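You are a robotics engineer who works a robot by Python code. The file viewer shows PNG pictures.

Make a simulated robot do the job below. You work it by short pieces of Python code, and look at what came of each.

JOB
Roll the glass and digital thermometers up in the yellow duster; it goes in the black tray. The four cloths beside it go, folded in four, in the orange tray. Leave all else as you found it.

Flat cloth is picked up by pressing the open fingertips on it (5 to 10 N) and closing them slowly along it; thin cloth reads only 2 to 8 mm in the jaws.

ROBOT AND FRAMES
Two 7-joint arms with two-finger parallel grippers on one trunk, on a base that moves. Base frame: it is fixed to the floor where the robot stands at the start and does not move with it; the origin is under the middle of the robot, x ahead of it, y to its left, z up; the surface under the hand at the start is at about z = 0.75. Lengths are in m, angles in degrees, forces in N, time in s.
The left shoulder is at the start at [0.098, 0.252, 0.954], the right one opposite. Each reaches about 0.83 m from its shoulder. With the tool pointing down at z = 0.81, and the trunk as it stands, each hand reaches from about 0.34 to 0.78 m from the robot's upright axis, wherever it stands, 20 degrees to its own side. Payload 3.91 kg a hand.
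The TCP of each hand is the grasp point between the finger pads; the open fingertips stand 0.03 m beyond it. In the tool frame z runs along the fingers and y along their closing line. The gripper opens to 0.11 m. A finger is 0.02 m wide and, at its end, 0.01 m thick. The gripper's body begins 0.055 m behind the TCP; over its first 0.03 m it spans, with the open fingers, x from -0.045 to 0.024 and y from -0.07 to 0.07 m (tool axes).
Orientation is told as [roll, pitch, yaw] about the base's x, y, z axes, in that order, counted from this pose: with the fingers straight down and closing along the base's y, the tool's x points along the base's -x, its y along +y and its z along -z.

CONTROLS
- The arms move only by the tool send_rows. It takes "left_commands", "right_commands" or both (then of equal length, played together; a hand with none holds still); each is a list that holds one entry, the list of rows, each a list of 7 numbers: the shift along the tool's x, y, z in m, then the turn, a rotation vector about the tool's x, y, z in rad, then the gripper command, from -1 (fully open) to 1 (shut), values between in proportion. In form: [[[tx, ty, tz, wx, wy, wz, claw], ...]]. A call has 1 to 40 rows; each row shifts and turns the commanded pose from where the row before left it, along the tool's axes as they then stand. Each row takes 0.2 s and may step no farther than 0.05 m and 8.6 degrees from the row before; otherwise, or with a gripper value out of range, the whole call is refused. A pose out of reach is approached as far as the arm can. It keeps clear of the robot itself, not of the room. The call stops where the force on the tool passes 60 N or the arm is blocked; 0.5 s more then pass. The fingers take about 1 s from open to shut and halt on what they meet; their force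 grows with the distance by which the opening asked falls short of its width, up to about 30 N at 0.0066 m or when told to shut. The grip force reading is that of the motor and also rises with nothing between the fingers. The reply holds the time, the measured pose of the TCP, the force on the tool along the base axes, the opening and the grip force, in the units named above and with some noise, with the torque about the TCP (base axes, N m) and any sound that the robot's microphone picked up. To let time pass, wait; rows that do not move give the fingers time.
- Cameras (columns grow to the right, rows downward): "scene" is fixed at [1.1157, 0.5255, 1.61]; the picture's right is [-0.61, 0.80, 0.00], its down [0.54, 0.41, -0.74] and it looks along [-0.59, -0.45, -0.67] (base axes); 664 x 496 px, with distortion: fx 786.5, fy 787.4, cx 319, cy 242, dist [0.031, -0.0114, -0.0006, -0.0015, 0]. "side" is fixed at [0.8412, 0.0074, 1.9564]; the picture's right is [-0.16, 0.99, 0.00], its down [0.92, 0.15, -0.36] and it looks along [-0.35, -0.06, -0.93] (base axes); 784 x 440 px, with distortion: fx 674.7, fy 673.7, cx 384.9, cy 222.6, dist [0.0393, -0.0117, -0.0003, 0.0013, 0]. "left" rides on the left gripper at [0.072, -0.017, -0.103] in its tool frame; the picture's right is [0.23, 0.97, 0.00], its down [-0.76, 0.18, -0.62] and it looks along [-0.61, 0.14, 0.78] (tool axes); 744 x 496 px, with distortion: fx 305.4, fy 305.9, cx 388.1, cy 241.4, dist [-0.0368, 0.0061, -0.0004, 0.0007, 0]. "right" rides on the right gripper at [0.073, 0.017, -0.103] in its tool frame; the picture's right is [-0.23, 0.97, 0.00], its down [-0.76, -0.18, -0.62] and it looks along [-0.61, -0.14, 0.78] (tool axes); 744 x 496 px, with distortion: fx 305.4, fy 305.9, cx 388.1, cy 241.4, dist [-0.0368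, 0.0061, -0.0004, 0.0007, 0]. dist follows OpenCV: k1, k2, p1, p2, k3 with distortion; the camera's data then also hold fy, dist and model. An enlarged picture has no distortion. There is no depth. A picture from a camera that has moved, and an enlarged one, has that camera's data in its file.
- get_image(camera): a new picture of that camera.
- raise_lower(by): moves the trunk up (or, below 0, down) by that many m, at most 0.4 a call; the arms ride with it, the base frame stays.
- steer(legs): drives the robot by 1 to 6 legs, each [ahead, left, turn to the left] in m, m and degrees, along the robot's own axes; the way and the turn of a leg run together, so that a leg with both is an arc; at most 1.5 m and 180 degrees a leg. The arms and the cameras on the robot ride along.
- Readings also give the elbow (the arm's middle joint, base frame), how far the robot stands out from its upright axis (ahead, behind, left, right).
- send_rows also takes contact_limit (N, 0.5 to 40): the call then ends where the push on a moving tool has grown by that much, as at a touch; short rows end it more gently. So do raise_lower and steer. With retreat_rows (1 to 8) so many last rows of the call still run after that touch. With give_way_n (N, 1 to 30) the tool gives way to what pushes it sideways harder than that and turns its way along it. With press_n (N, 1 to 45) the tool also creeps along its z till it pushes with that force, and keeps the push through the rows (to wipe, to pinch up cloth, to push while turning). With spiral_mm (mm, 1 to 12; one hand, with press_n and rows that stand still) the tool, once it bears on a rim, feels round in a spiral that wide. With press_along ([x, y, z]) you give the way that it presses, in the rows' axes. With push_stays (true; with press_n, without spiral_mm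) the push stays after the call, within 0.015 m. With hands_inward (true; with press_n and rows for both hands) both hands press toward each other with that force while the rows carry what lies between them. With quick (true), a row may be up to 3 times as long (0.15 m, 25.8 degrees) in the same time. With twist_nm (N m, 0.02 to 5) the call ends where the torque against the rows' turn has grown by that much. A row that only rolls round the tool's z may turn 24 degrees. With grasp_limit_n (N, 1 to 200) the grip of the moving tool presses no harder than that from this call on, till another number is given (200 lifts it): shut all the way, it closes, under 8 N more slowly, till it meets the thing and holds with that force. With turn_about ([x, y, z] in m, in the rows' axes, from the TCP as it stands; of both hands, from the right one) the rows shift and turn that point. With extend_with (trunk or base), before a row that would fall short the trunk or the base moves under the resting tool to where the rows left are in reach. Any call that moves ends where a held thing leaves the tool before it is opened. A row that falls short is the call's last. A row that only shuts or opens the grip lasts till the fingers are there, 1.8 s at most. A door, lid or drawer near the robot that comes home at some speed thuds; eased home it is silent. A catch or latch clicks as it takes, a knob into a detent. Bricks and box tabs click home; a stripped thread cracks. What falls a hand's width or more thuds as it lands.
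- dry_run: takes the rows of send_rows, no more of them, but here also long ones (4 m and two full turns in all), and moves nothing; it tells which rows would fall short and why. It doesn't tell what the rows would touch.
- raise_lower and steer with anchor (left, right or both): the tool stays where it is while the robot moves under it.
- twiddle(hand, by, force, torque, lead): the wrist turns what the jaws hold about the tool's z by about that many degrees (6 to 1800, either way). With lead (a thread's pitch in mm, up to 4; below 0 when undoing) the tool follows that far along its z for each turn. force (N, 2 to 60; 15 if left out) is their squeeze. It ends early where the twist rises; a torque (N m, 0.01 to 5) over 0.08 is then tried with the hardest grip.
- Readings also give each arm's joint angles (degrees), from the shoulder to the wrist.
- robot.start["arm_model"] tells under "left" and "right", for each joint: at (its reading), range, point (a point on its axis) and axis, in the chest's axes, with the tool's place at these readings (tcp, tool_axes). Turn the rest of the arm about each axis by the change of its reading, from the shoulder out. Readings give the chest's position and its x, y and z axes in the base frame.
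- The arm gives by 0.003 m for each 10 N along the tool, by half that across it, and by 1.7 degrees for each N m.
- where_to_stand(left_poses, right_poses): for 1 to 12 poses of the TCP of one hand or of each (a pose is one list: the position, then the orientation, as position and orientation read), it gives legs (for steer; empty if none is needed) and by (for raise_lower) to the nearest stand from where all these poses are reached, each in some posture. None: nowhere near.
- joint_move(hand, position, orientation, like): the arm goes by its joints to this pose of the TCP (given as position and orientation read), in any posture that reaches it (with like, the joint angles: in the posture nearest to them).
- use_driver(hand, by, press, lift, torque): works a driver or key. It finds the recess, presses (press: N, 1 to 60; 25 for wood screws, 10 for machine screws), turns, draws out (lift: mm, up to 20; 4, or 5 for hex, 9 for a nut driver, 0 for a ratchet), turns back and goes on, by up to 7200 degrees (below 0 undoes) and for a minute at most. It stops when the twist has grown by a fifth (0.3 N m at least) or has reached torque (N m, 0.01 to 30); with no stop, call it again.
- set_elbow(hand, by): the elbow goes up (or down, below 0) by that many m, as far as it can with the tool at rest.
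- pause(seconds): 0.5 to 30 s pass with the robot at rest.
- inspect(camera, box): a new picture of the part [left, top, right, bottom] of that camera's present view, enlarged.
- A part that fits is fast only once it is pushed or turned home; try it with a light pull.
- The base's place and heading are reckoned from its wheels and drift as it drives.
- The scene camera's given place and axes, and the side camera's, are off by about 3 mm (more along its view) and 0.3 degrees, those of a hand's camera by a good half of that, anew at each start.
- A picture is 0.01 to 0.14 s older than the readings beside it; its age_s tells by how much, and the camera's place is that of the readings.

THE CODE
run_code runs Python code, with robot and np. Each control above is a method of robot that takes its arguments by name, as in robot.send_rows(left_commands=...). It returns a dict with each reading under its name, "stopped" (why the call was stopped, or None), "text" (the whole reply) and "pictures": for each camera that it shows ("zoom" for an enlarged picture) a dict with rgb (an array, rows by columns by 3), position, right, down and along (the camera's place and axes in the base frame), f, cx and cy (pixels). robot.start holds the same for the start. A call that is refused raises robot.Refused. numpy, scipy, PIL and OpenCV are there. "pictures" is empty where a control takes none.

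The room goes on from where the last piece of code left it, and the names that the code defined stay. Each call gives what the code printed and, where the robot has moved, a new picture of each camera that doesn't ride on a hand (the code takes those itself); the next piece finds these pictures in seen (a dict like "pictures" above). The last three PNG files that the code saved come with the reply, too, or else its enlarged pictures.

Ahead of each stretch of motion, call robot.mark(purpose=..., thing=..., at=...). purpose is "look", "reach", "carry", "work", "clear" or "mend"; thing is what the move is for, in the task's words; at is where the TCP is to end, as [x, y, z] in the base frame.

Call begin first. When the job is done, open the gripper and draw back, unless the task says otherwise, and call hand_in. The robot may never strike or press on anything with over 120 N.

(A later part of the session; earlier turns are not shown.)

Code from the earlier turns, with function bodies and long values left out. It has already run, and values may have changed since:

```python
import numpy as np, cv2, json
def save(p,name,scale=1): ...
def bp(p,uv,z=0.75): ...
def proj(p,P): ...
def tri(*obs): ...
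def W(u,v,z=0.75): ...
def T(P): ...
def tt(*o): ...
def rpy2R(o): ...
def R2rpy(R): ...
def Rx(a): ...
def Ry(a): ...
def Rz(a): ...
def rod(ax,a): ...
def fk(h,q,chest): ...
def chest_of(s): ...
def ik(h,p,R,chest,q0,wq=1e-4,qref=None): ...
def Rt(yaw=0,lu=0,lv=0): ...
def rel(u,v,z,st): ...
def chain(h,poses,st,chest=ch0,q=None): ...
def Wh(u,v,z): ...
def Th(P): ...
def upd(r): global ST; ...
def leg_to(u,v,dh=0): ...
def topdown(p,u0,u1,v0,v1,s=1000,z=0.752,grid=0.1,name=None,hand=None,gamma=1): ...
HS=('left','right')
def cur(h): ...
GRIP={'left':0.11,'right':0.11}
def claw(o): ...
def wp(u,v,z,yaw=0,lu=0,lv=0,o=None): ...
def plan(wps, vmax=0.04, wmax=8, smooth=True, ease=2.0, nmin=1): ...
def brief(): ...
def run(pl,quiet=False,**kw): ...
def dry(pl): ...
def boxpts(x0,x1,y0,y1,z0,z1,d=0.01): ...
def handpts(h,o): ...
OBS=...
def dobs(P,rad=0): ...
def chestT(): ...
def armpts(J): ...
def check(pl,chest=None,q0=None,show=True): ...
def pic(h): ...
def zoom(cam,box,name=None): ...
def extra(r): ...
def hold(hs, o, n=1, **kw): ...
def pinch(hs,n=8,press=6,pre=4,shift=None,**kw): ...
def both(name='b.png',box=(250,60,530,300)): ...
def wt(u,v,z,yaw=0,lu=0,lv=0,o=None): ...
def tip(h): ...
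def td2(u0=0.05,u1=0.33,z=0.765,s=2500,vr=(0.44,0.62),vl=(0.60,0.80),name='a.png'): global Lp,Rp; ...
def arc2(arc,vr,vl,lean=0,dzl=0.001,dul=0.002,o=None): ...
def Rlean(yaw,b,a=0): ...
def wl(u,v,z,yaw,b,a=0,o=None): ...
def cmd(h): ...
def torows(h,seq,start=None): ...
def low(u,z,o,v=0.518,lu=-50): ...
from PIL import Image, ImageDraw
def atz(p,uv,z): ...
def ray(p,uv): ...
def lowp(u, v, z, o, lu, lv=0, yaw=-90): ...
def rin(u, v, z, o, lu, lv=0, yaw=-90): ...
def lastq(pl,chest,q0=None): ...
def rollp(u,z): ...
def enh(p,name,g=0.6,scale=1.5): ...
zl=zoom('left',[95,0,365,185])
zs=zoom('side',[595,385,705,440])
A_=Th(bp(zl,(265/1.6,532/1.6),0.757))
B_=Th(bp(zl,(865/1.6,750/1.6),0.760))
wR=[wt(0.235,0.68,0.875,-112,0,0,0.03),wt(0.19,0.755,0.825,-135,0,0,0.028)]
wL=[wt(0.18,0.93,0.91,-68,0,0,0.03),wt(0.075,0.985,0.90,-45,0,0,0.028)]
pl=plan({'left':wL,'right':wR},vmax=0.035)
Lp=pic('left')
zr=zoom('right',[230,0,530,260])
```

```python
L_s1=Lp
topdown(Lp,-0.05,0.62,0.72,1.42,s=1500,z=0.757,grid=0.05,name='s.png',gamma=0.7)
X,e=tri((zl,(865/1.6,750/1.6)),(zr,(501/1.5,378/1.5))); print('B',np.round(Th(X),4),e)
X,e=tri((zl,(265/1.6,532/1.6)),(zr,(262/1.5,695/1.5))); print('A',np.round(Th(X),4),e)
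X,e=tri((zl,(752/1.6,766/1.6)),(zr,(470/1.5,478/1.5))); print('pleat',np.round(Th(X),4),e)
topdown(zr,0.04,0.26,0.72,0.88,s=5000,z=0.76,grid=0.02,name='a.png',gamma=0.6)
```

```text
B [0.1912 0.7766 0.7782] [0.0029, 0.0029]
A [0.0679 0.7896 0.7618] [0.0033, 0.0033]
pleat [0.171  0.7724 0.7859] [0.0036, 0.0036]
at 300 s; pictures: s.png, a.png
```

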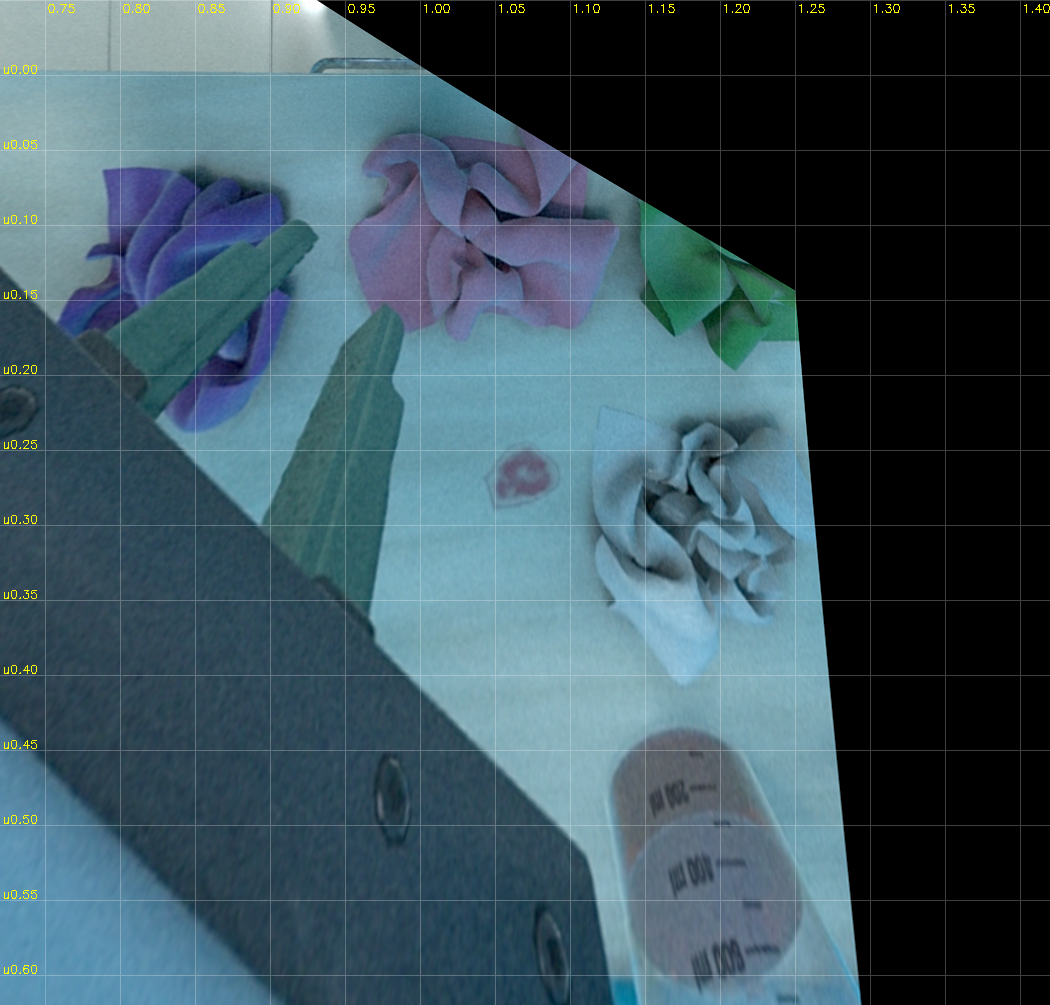

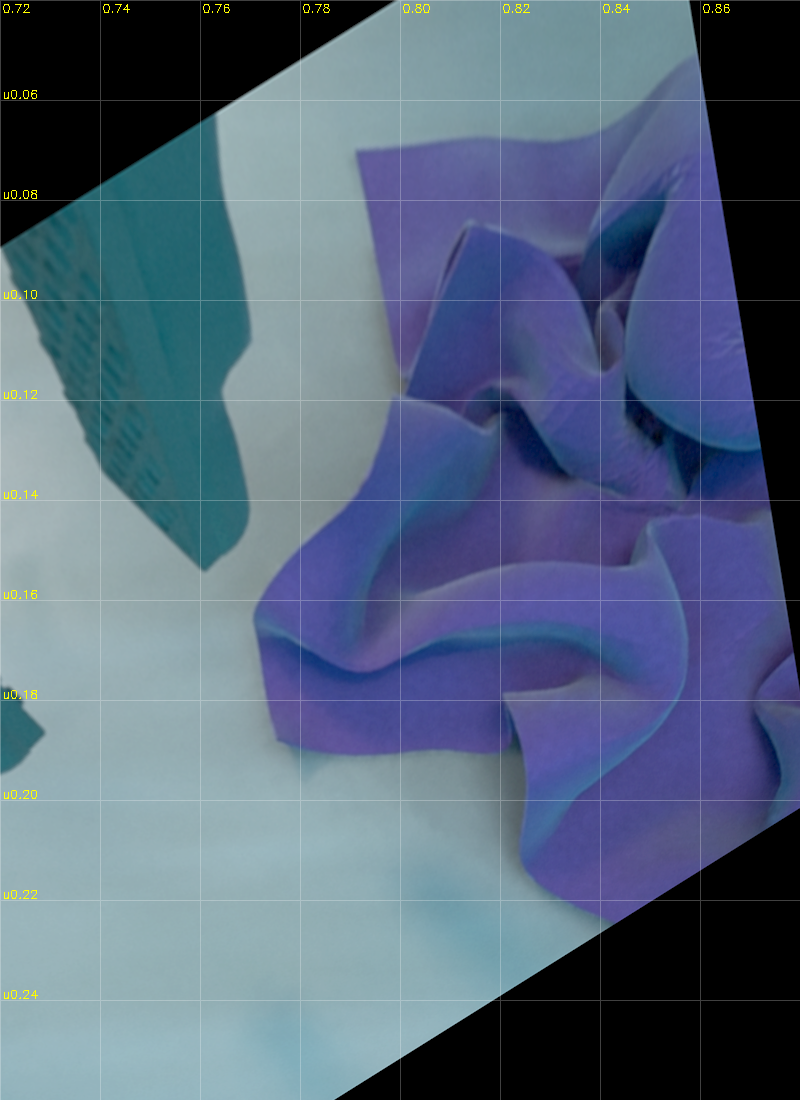

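```python
OBS['jug']=(0.48,1.172,0.062,0.95); OBS['mug']=(0.43,0.56,0.055,0.85)
zr0=zr
pl=plan({'right':[wt(0.186,0.785,0.812,-160,0,0,0.028),wt(0.185,0.796,0.795,-178,0,0,0.028)]},vmax=0.02,wmax=8)
check(pl)
r=run(pl)
zr=zoom('right',[270,70,490,260]); enh(zr,'r.png',0.6,1.5)
topdown(zr,0.14,0.22,0.75,0.85,s=8000,z=0.757,grid=0.01,name='a.png',gamma=0.6)
```

```text
right hand {} arm {} zmin 0.795 ikerr 0.0000 qmin [ 146.    2. -105.   76.  -71.   81.   26.] qmax [ 147.    8. -100.   80.  -69.   86.   69.]
rows 8 t 301.6
L uvz [0.0746 0.9841 0.93  ] rpy [  0.2   0.1 -44.9] F [0.3, 0.6, 0.3] open 0.0277 grip 0.0 q [ 150   53  -86  119  113 -103   23] elb [-0.06  1.25  1.04]
R uvz [0.185  0.7961 0.8255] rpy [  -0.1   -0.1 -178.2] F [-0.3, 0.1, 0.1] open 0.0283 grip 0.0 q [ 146    2 -105   76  -69   81   69] elb [0.06 0.52 1.05]
at 302 s; pictures: scene, side, r.png, a.png
```

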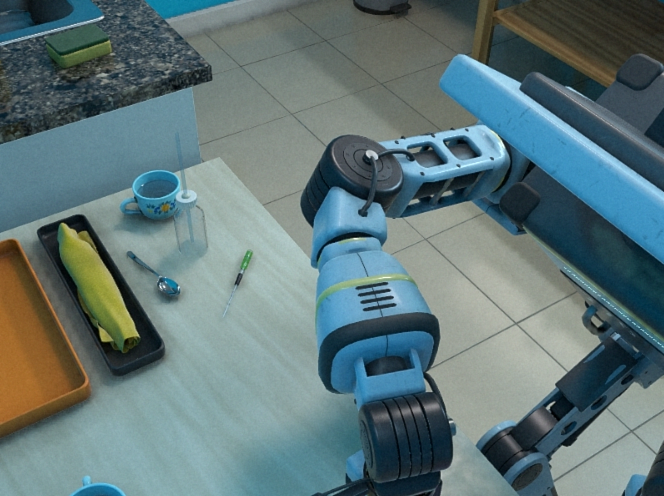

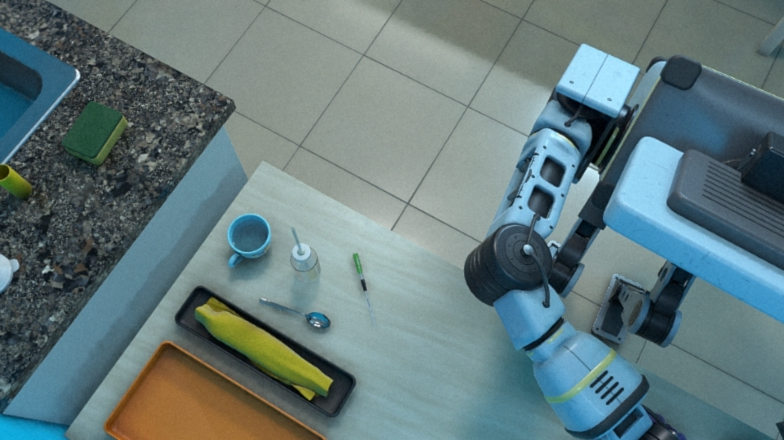

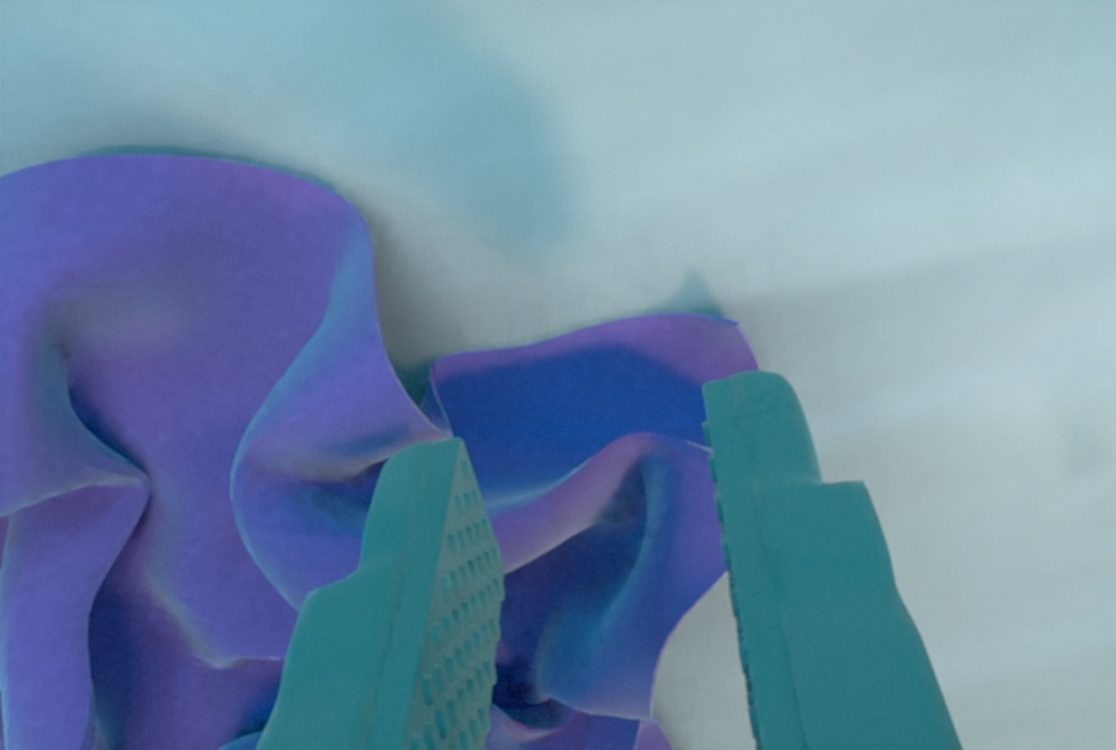

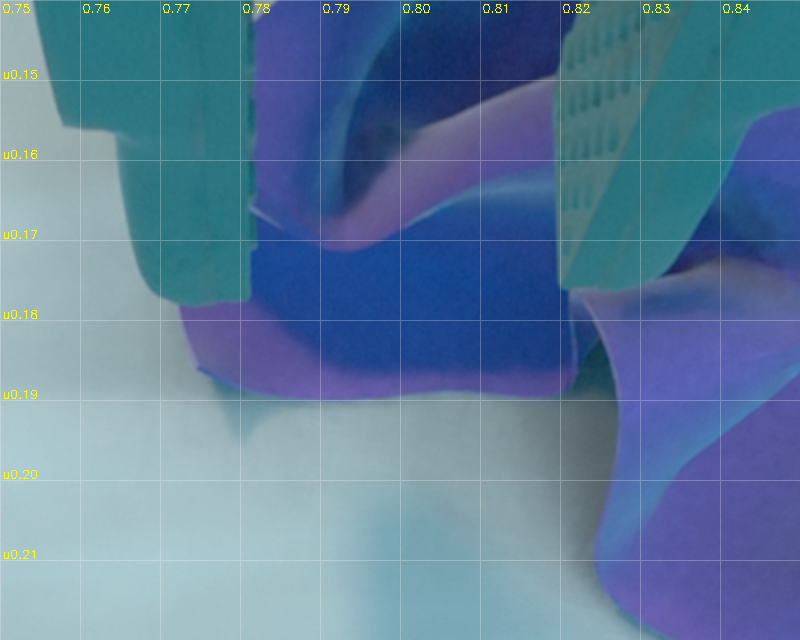

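```python
pl=plan({'right':[wt(0.186,0.7965,0.7585,-178,0,0,0.028)]},vmax=0.012)
r=run(pl,quiet=True)
r=pinch(['right'],n=7,press=8,pre=2)
zr=zoom('right',[270,70,490,260]); enh(zr,'r.png',0.6,1.2)
```

```text
L uvz [0.0741 0.9839 0.9303] rpy [  0.2   0.1 -44.9] F [0.2, 0.4, 0.1] open 0.0277 grip 0.1 q [ 150   53  -86  119  113 -103   23] elb [-0.06  1.25  1.04]
R uvz [0.1864 0.797  0.786 ] rpy [  -0.1    0.3 -178.2] F [-0.8, -0.1, 8.4] open 0.002 grip 30.2 q [ 143    1 -107   76  -72   78   70] elb [0.06 0.52 1.03]
at 308 s; pictures: scene, side, r.png
```

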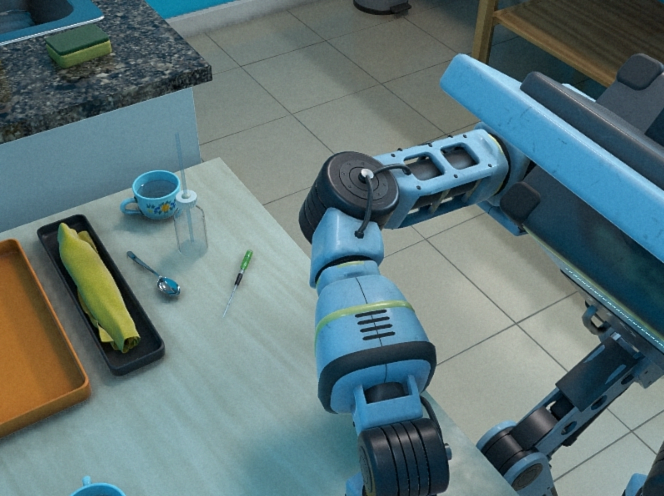

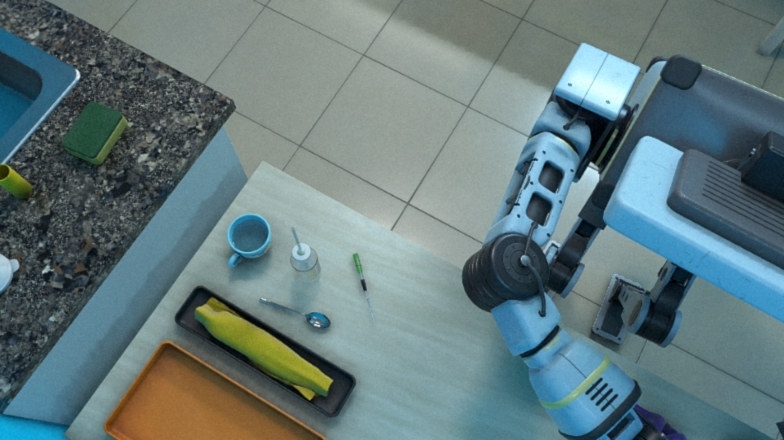

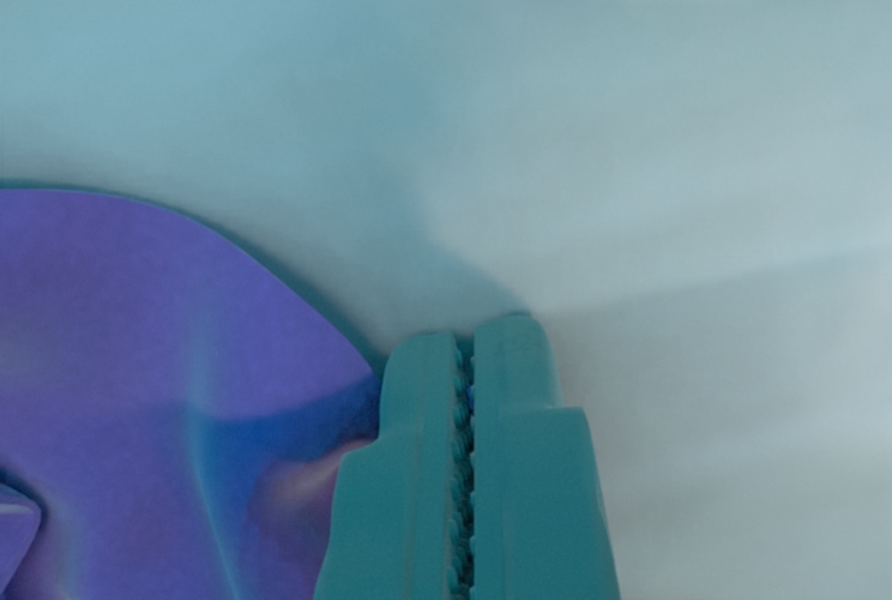

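```python
robot.mark(purpose='reach',thing='purple cloth',at=list(map(float,Wh(0.078,0.803,0.787))))
wR=[wt(0.192,0.788,0.785,-182,0,-5),wt(0.215,0.745,0.815,-200,0,-22)]
wL=[wt(0.07,0.90,0.875,-45,0,0,0.028),wt(0.074,0.805,0.805,-45,0,0,0.028)]
pl=plan({'left':wL,'right':wR},vmax=0.03,wmax=7)
check(pl)
p2={'left':[wt(0.077,0.801,0.757,-45,0,0,0.028)],'right':[wR[-1]]}
check(plan(p2))
```

```text
left hand {} arm {} zmin 0.805 ikerr 0.0000 qmin [ 142.   24.  -92.  114.  103. -102.   25.] qmax [150.  52. -86. 119. 113. -88.  44.]
right hand {} arm {} zmin 0.759 ikerr 0.0000 qmin [ 143.    2. -107.   77.  -72.   67.   70.] qmax [ 144.   22. -100.   86.  -65.   78.   80.]
hand-hand 0.070
left hand {} arm {} zmin 0.757 ikerr 0.0000 qmin [ 136.   23.  -95.  115.   96. -102.   25.] qmax [150.  52. -86. 121. 112. -85.  45.]
right hand {} arm {} zmin 0.758 ikerr 0.0000 qmin [ 143.    2. -107.   77.  -71.   67.   70.] qmax [ 143.   22. -100.   86.  -65.   77.   80.]
hand-hand 0.072
at 308 s; pictures: none, as the robot has not moved
```

```python
r=run(pl)
Lp=pic('left'); Rp=pic('right')
zl=zoom('left',[250,30,560,280]); enh(zl,'l.png',0.6,1.4)
enh(Rp,'r.png',0.7,1.3)
topdown(Lp,0.02,0.14,0.74,0.86,s=6000,z=0.757,grid=0.01,name='a.png',gamma=0.6)
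```

```text
rows 9 t 310.2
L uvz [0.0742 0.8053 0.8358] rpy [ -0.2   0.1 -44.8] F [0.5, 0.5, 0.2] open 0.0277 grip 0.0 q [141  24 -91 114 103 -89  44] elb [0.04 1.11 1.03]
R uvz [0.2145 0.7346 0.8419] rpy [-20.6  -7.8 161.8] F [-0.2, 0.3, -0.1] open 0.002 grip 30.2 q [ 142   22 -100   86  -66   68   80] elb [0.05 0.4  1.03]
at 310 s; pictures: scene, side, l.png, r.png, a.png
```

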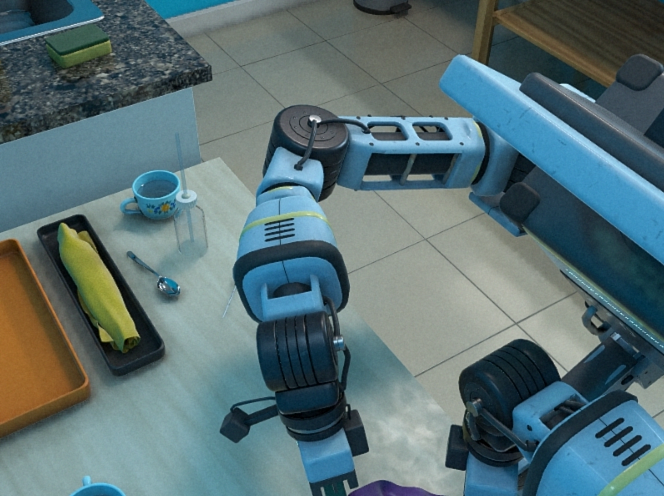

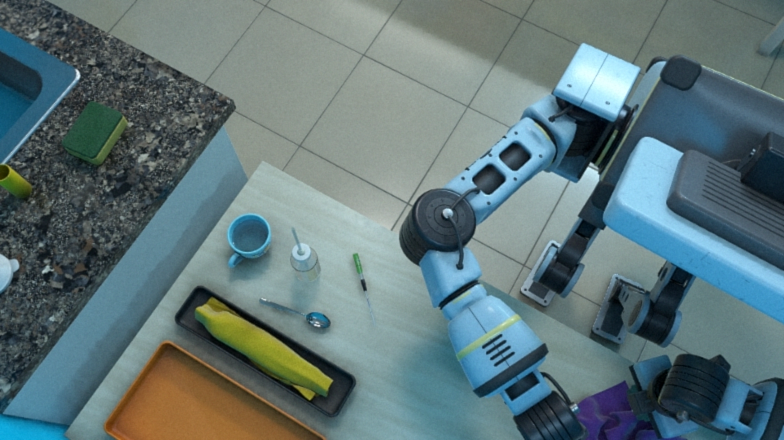

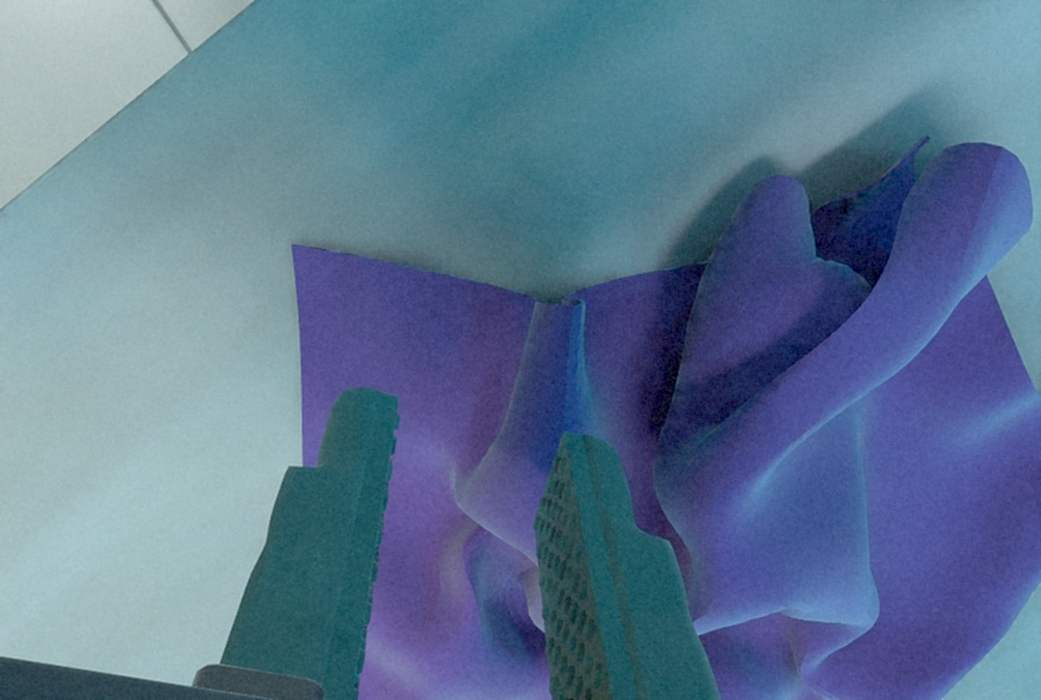

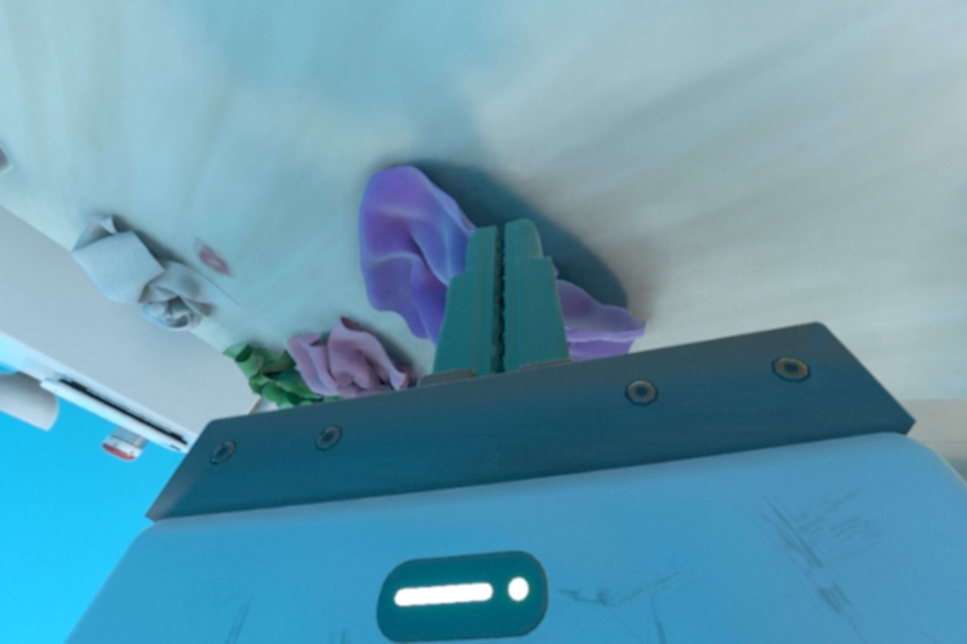

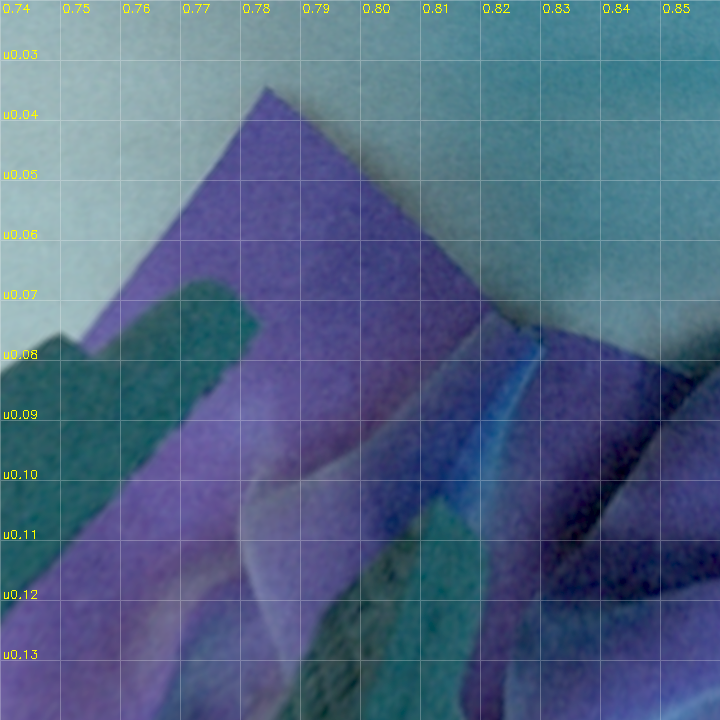

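```python
def corner_pose(tipuv,diag_deg,yaw,z,o=0.028,inset=0.008):
    # diag_deg: direction from the tip into the cloth, 0=+u, 90=+v
    a=np.radians(diag_deg); d=inset+o/2
    return wt(tipuv[0]+d*np.cos(a),tipuv[1]+d*np.sin(a),z,yaw,0,0,o)
wL=[corner_pose((0.0345,0.7845),3,-78,0.782),corner_pose((0.0345,0.7845),3,-87,0.7595)]
pl=plan({'left':wL},vmax=0.012,wmax=8)
check(plan({'left':wL,'right':[wR[-1]]}))
r=run(pl,quiet=True)
zl=zoom('left',[280,100,520,280]); enh(zl,'l.png',0.6,1.0)
r=pinch(['left'],n=7,press=8,pre=2)
zl=zoom('left',[280,100,520,280]); enh(zl,'r.png',0.6,1.0)
```

```text
Traceback (most recent call last):
  File "code135", line 7, in <module>
    check(plan({'left':wL,'right':[wR[-1]]}))
          ~~~~^^^^^^^^^^^^^^^^^^^^^^^^^^^^^^
  File "code12", line 17, in plan
    c=[max(max(np.linalg.norm(full[h][i+1][0]-full[h][i][0])/vmax,np.degrees(Rot.from_matrix(full[h][i][1].T@full[h][i+1][1]).magnitude())/wmax,1e-3) for h in hs) for i in range(n)]
       ~~~^^^^^^^^^^^^^^^^^^^^^^^^^^^^^^^^^^^^^^^^^^^^^^^^^^^^^^^^^^^^^^^^^^^^^^^^^^^^^^^^^^^^^^^^^^^^^^^^^^^^^^^^^^^^^^^^^^^^^^^^^^^^^^^^^^^^^^^^^^^^^^^^^^^^^^^^
  File "code12", line 17, in <genexpr>
    c=[max(max(np.linalg.norm(full[h][i+1][0]-full[h][i][0])/vmax,np.degrees(Rot.from_matrix(full[h][i][1].T@full[h][i+1][1]).magnitude())/wmax,1e-3) for h in hs) for i in range(n)]
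                              ~~~~~~~^^^^^
IndexError: list index out of range
at 310 s; pictures: none, as the robot has not moved
```

```python
def full(pl):
    n=len(next(iter(pl.values())))
    out=dict(pl)
    for h in HS:
        if h not in out:
            c=cur(h); out[h]=[(np.array(c[0]),c[1],GRIP[h])]*n
    return out
pl=plan({'left':wL},vmax=0.012,wmax=8)
res=check(full(pl)); print(res)
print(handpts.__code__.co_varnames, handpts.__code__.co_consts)
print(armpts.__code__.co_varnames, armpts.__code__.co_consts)
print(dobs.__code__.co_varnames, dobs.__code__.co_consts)
```

```text
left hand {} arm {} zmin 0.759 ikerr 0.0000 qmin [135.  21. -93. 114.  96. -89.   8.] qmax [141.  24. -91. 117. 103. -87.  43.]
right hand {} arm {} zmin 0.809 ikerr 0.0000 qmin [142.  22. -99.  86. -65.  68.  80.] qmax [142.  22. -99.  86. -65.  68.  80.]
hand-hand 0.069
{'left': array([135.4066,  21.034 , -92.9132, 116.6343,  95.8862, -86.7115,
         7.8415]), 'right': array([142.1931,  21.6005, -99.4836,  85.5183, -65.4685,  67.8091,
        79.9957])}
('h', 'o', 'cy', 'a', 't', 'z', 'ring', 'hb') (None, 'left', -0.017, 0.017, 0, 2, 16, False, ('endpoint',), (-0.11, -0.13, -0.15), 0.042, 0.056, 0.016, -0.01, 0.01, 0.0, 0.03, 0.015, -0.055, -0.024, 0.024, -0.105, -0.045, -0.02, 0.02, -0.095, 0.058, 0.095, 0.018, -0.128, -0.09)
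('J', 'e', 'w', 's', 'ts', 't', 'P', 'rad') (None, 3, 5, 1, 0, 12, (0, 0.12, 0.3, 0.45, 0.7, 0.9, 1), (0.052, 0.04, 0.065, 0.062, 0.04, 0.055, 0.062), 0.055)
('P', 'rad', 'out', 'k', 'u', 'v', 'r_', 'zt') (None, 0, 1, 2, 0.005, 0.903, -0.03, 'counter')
at 310 s; pictures: none, as the robot has not moved
```

```python
import io, contextlib, re, ast
def clr(pl,**kw):
    b=io.StringIO()
    with contextlib.redirect_stdout(b): q=check(full(pl),**kw)
    t=b.getvalue(); mn=1; ike=0; zm=9; hh=1
    for m in re.finditer(r"'(\w+)': (-?[\d.]+)",t): mn=min(mn,float(m.group(2)))
    for m in re.finditer(r"ikerr ([\d.]+)",t): ike=max(ike,float(m.group(1)))
    for m in re.finditer(r"zmin ([\d.]+)",t): zm=min(zm,float(m.group(1)))
    m=re.search(r"hand-hand (-?[\d.]+)",t); hh=float(m.group(1)) if m else 1
    return dict(obs=mn,ik=ike,z=zm,hh=hh,text=t,q=q)
def go(wps,vmax=0.03,wmax=8,ease=2.0,nmin=1,quiet=False,obs=0.022,hh=0.012,verbose=False,**kw):
    pl=plan(wps,vmax=vmax,wmax=wmax,ease=ease,nmin=nmin)
    c=clr(pl)
    if verbose: print(c['text'])
    if c['obs']<obs or c['hh']<hh or c['ik']>0.004 or c['z']<0.750:
        print(c['text']); raise RuntimeError('not run: clearance/IK')
    r=run(pl,quiet=quiet,**kw)
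    if r['stopped']: print('STOP',r['stopped'])
    return r
r=go({'left':wL},vmax=0.012,quiet=True)
zl=zoom('left',[280,100,520,280]); enh(zl,'l.png',0.6,1.0)
r=pinch(['left'],n=7,press=8,pre=2)
zl=zoom('left',[280,100,520,280]); enh(zl,'r.png',0.6,1.0)
```

```text
L uvz [0.0564 0.7852 0.7861] rpy [  0.1  -0.2 -87.2] F [0.7, 1.3, 7.6] open 0.002 grip 29.6 q [135  21 -93 117  96 -86   8] elb [0.05 1.09 0.99]
R uvz [0.2146 0.7342 0.8419] rpy [-20.5  -7.7 161.4] F [-0.1, 0.5, 0.0] open 0.002 grip 29.7 q [ 142   22 -100   86  -66   68   80] elb [0.05 0.4  1.03]
at 316 s; pictures: scene, side, l.png, r.png
```

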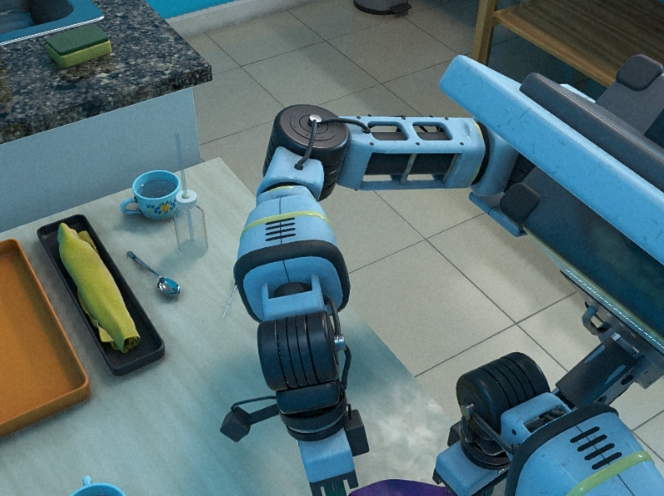

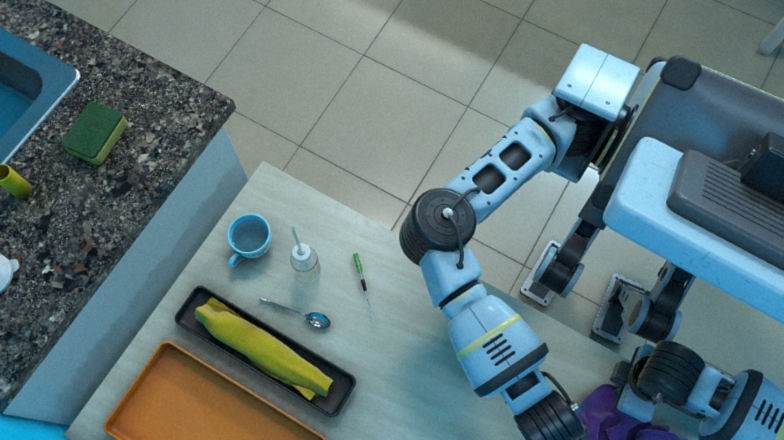

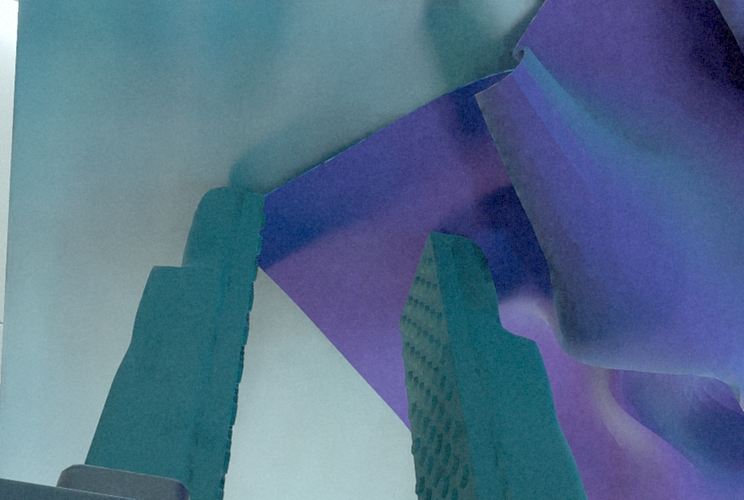

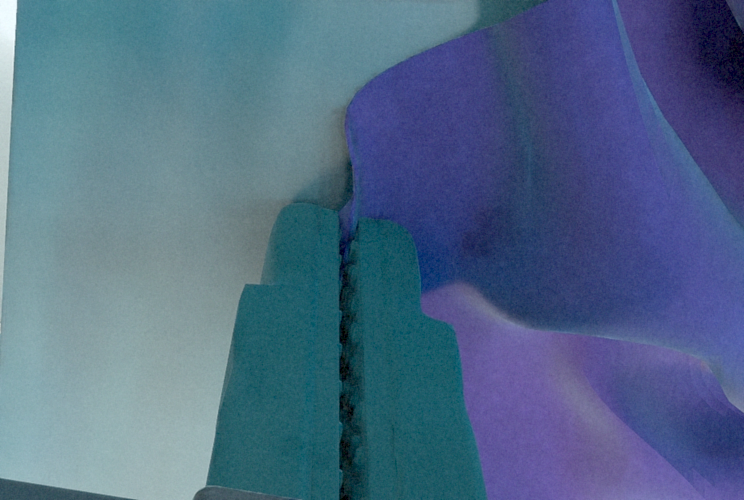

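```python
wL=[wt(0.066,0.797,0.81,-95,0,2),wt(0.10,0.82,0.92,-112,-6,10),wt(0.135,0.825,1.06,-130,-15,20)]
wR=[wt(0.212,0.722,0.845,-207,0,-22),wt(0.185,0.665,0.935,-228,-6,-21),wt(0.135,0.625,1.06,-248,-15,-20)]
pl=plan({'left':wL,'right':wR},vmax=0.03,wmax=7)
c=clr(pl); print(c['text'], len(pl['left']))
dry(pl)
```

```text
left hand {} arm {} zmin 0.763 ikerr 0.0000 qmin [135.  22. -92.  96.  96. -98. -58.] qmax [152.  31. -66. 117. 109. -87.   6.]
right hand {} arm {} zmin 0.813 ikerr 0.0000 qmin [ 143.   22. -100.   86.  -65.   68.   81.] qmax [169.  41. -89.  99. -57.  87. 130.]
hand-hand 0.070
 13
dry 13 every row is in reach
at 316 s; pictures: scene, side
```

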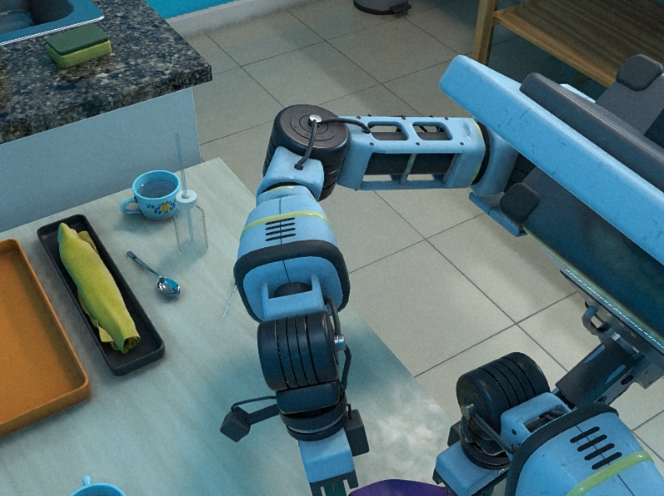

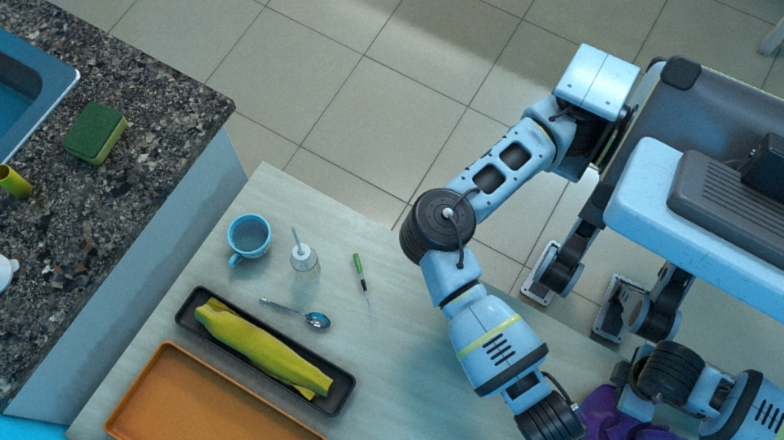

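```python
robot.mark(purpose='work',thing='purple cloth',at=list(map(float,Wh(0.128,0.835,1.087))))
r=run(pl)
Lp=pic('left'); Rp=pic('right')
enh(Lp,'l.png',0.7,1.3); enh(Rp,'r.png',0.7,1.3)
```

```text
rows 13 t 319.4
L uvz [0.1283 0.8351 1.0869] rpy [  24.1   -4.9 -133.8] F [1.5, 0.2, 0.2] open 0.0017 grip 30.2 q [153  30 -67  96 109 -98 -58] elb [0.   1.15 1.09]
R uvz [0.1278 0.614  1.0867] rpy [-22.1 -12.3 117.4] F [-0.3, 0.1, 0.2] open 0.0017 grip 29.7 q [156  40 -72  99 -66  95 135] elb [-0.02  0.31  1.1 ]
at 320 s; pictures: scene, side, l.png, r.png
```

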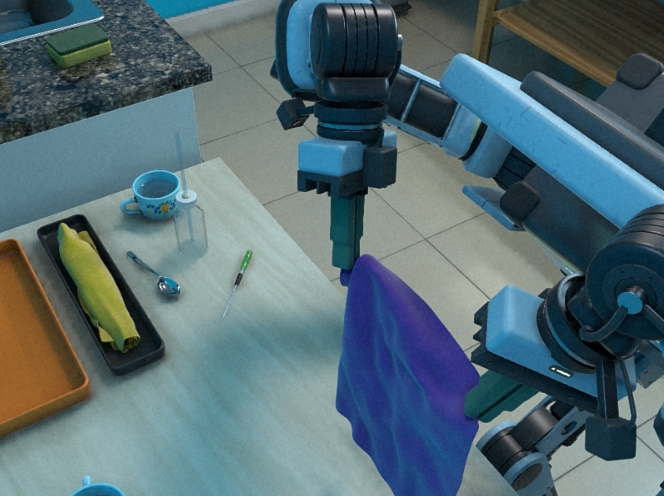

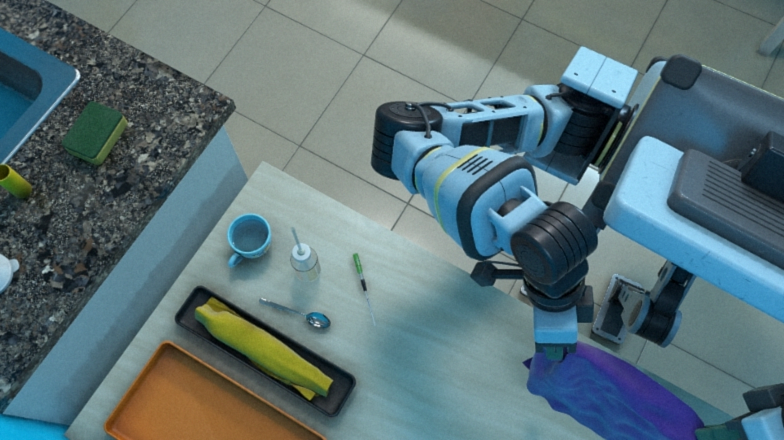

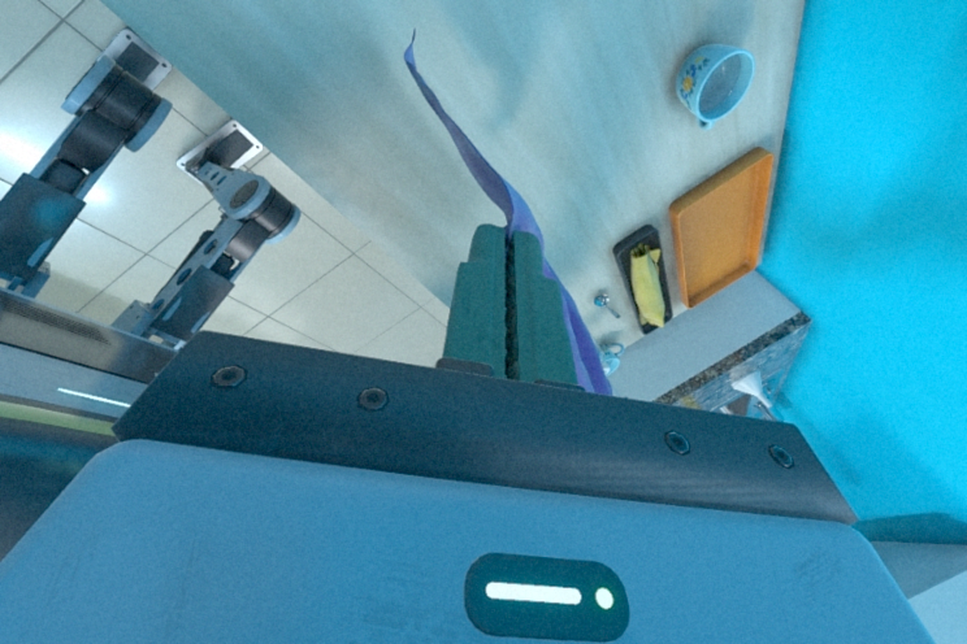

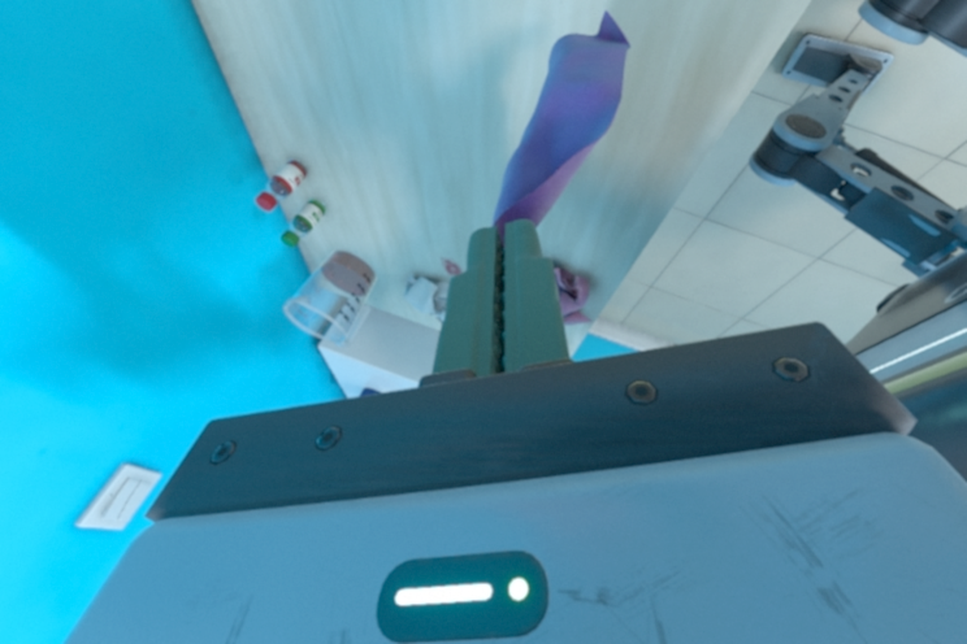

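```python
zc=zoom('scene',[290,230,530,496]); enh(zc,'z1.png',0.65,1.5)
zs=zoom('side',[500,310,740,440]); enh(zs,'z2.png',0.65,1.5)
```

```text
at 323 s; pictures: z1.png, z2.png
```

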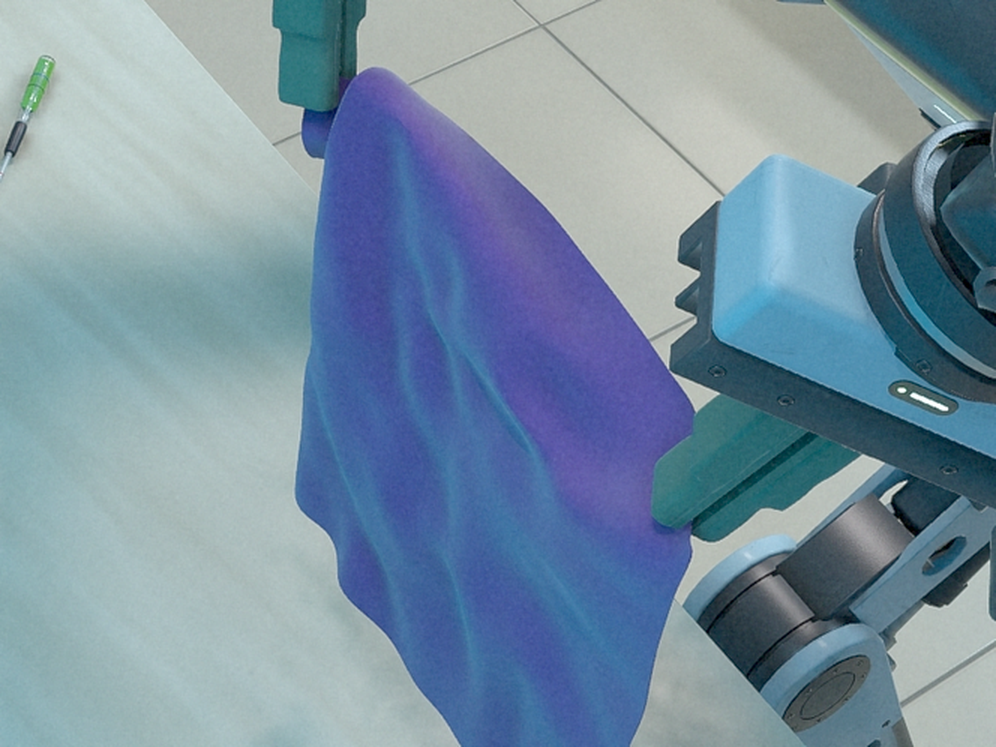

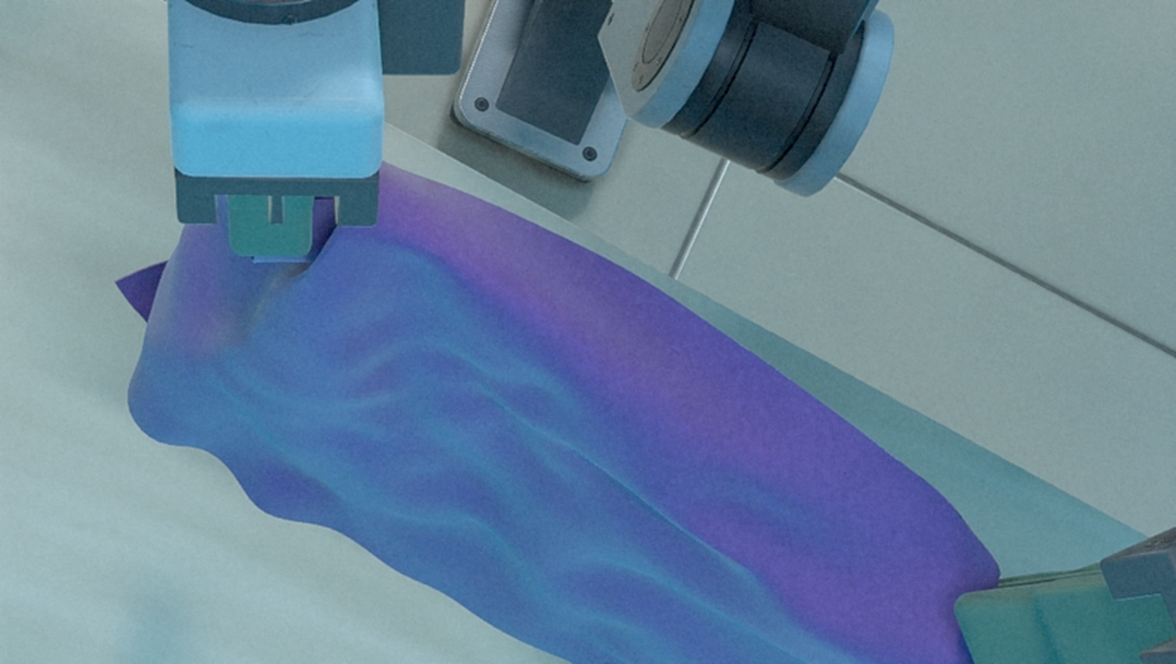

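```python
X,e=tri((zs,(116/1.5,281/1.5)),(Rp,(607/1.3,12/1.3))); print('bottom right',np.round(Th(X),4),e)
r=go({'left':[wt(0.135,0.865,1.06,-130,-15,20)],'right':[wt(0.135,0.585,1.06,-248,-15,-20)]},vmax=0.003,ease=1.0,contact_limit=1.5)
print(tip('left'),tip('right'))
zc=zoom('scene',[270,200,530,496]); enh(zc,'z1.png',0.65,1.5)
zs=zoom('side',[470,290,760,440]); enh(zs,'z2.png',0.65,1.5)
both(box=(150,0,600,330))
```

```text
bottom right [0.1317 0.6103 0.8713] [0.0033, 0.0033]
>> stopped in row 7 (left hand): the force on the tool changed by as much as was asked; the commanded pose now lies on the row's line, as far along as the tool got []
rows 15 t 324.9
L uvz [0.1277 0.8492 1.0864] rpy [  24.2   -5.  -133.7] F [1.0, -0.7, 0.4] open 0.0017 grip 30.0 q [152  32 -66  97 110 -98 -59] elb [-0.    1.16  1.09]
R uvz [0.1271 0.6006 1.0868] rpy [-22.1 -12.3 117. ] F [0.3, 1.5, -0.1] open 0.0017 grip 30.4 q [156  41 -72 100 -66  96 134] elb [-0.03  0.3   1.09]
STOP stopped in row 7 (left hand): the force on the tool changed by as much as was asked; the commanded pose now lies on the row's line, as far along as the tool got
[0.135  0.8389 1.0591] [0.1344 0.611  1.0596]
at 326 s; pictures: scene, side, z1.png, z2.png, b.png
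```

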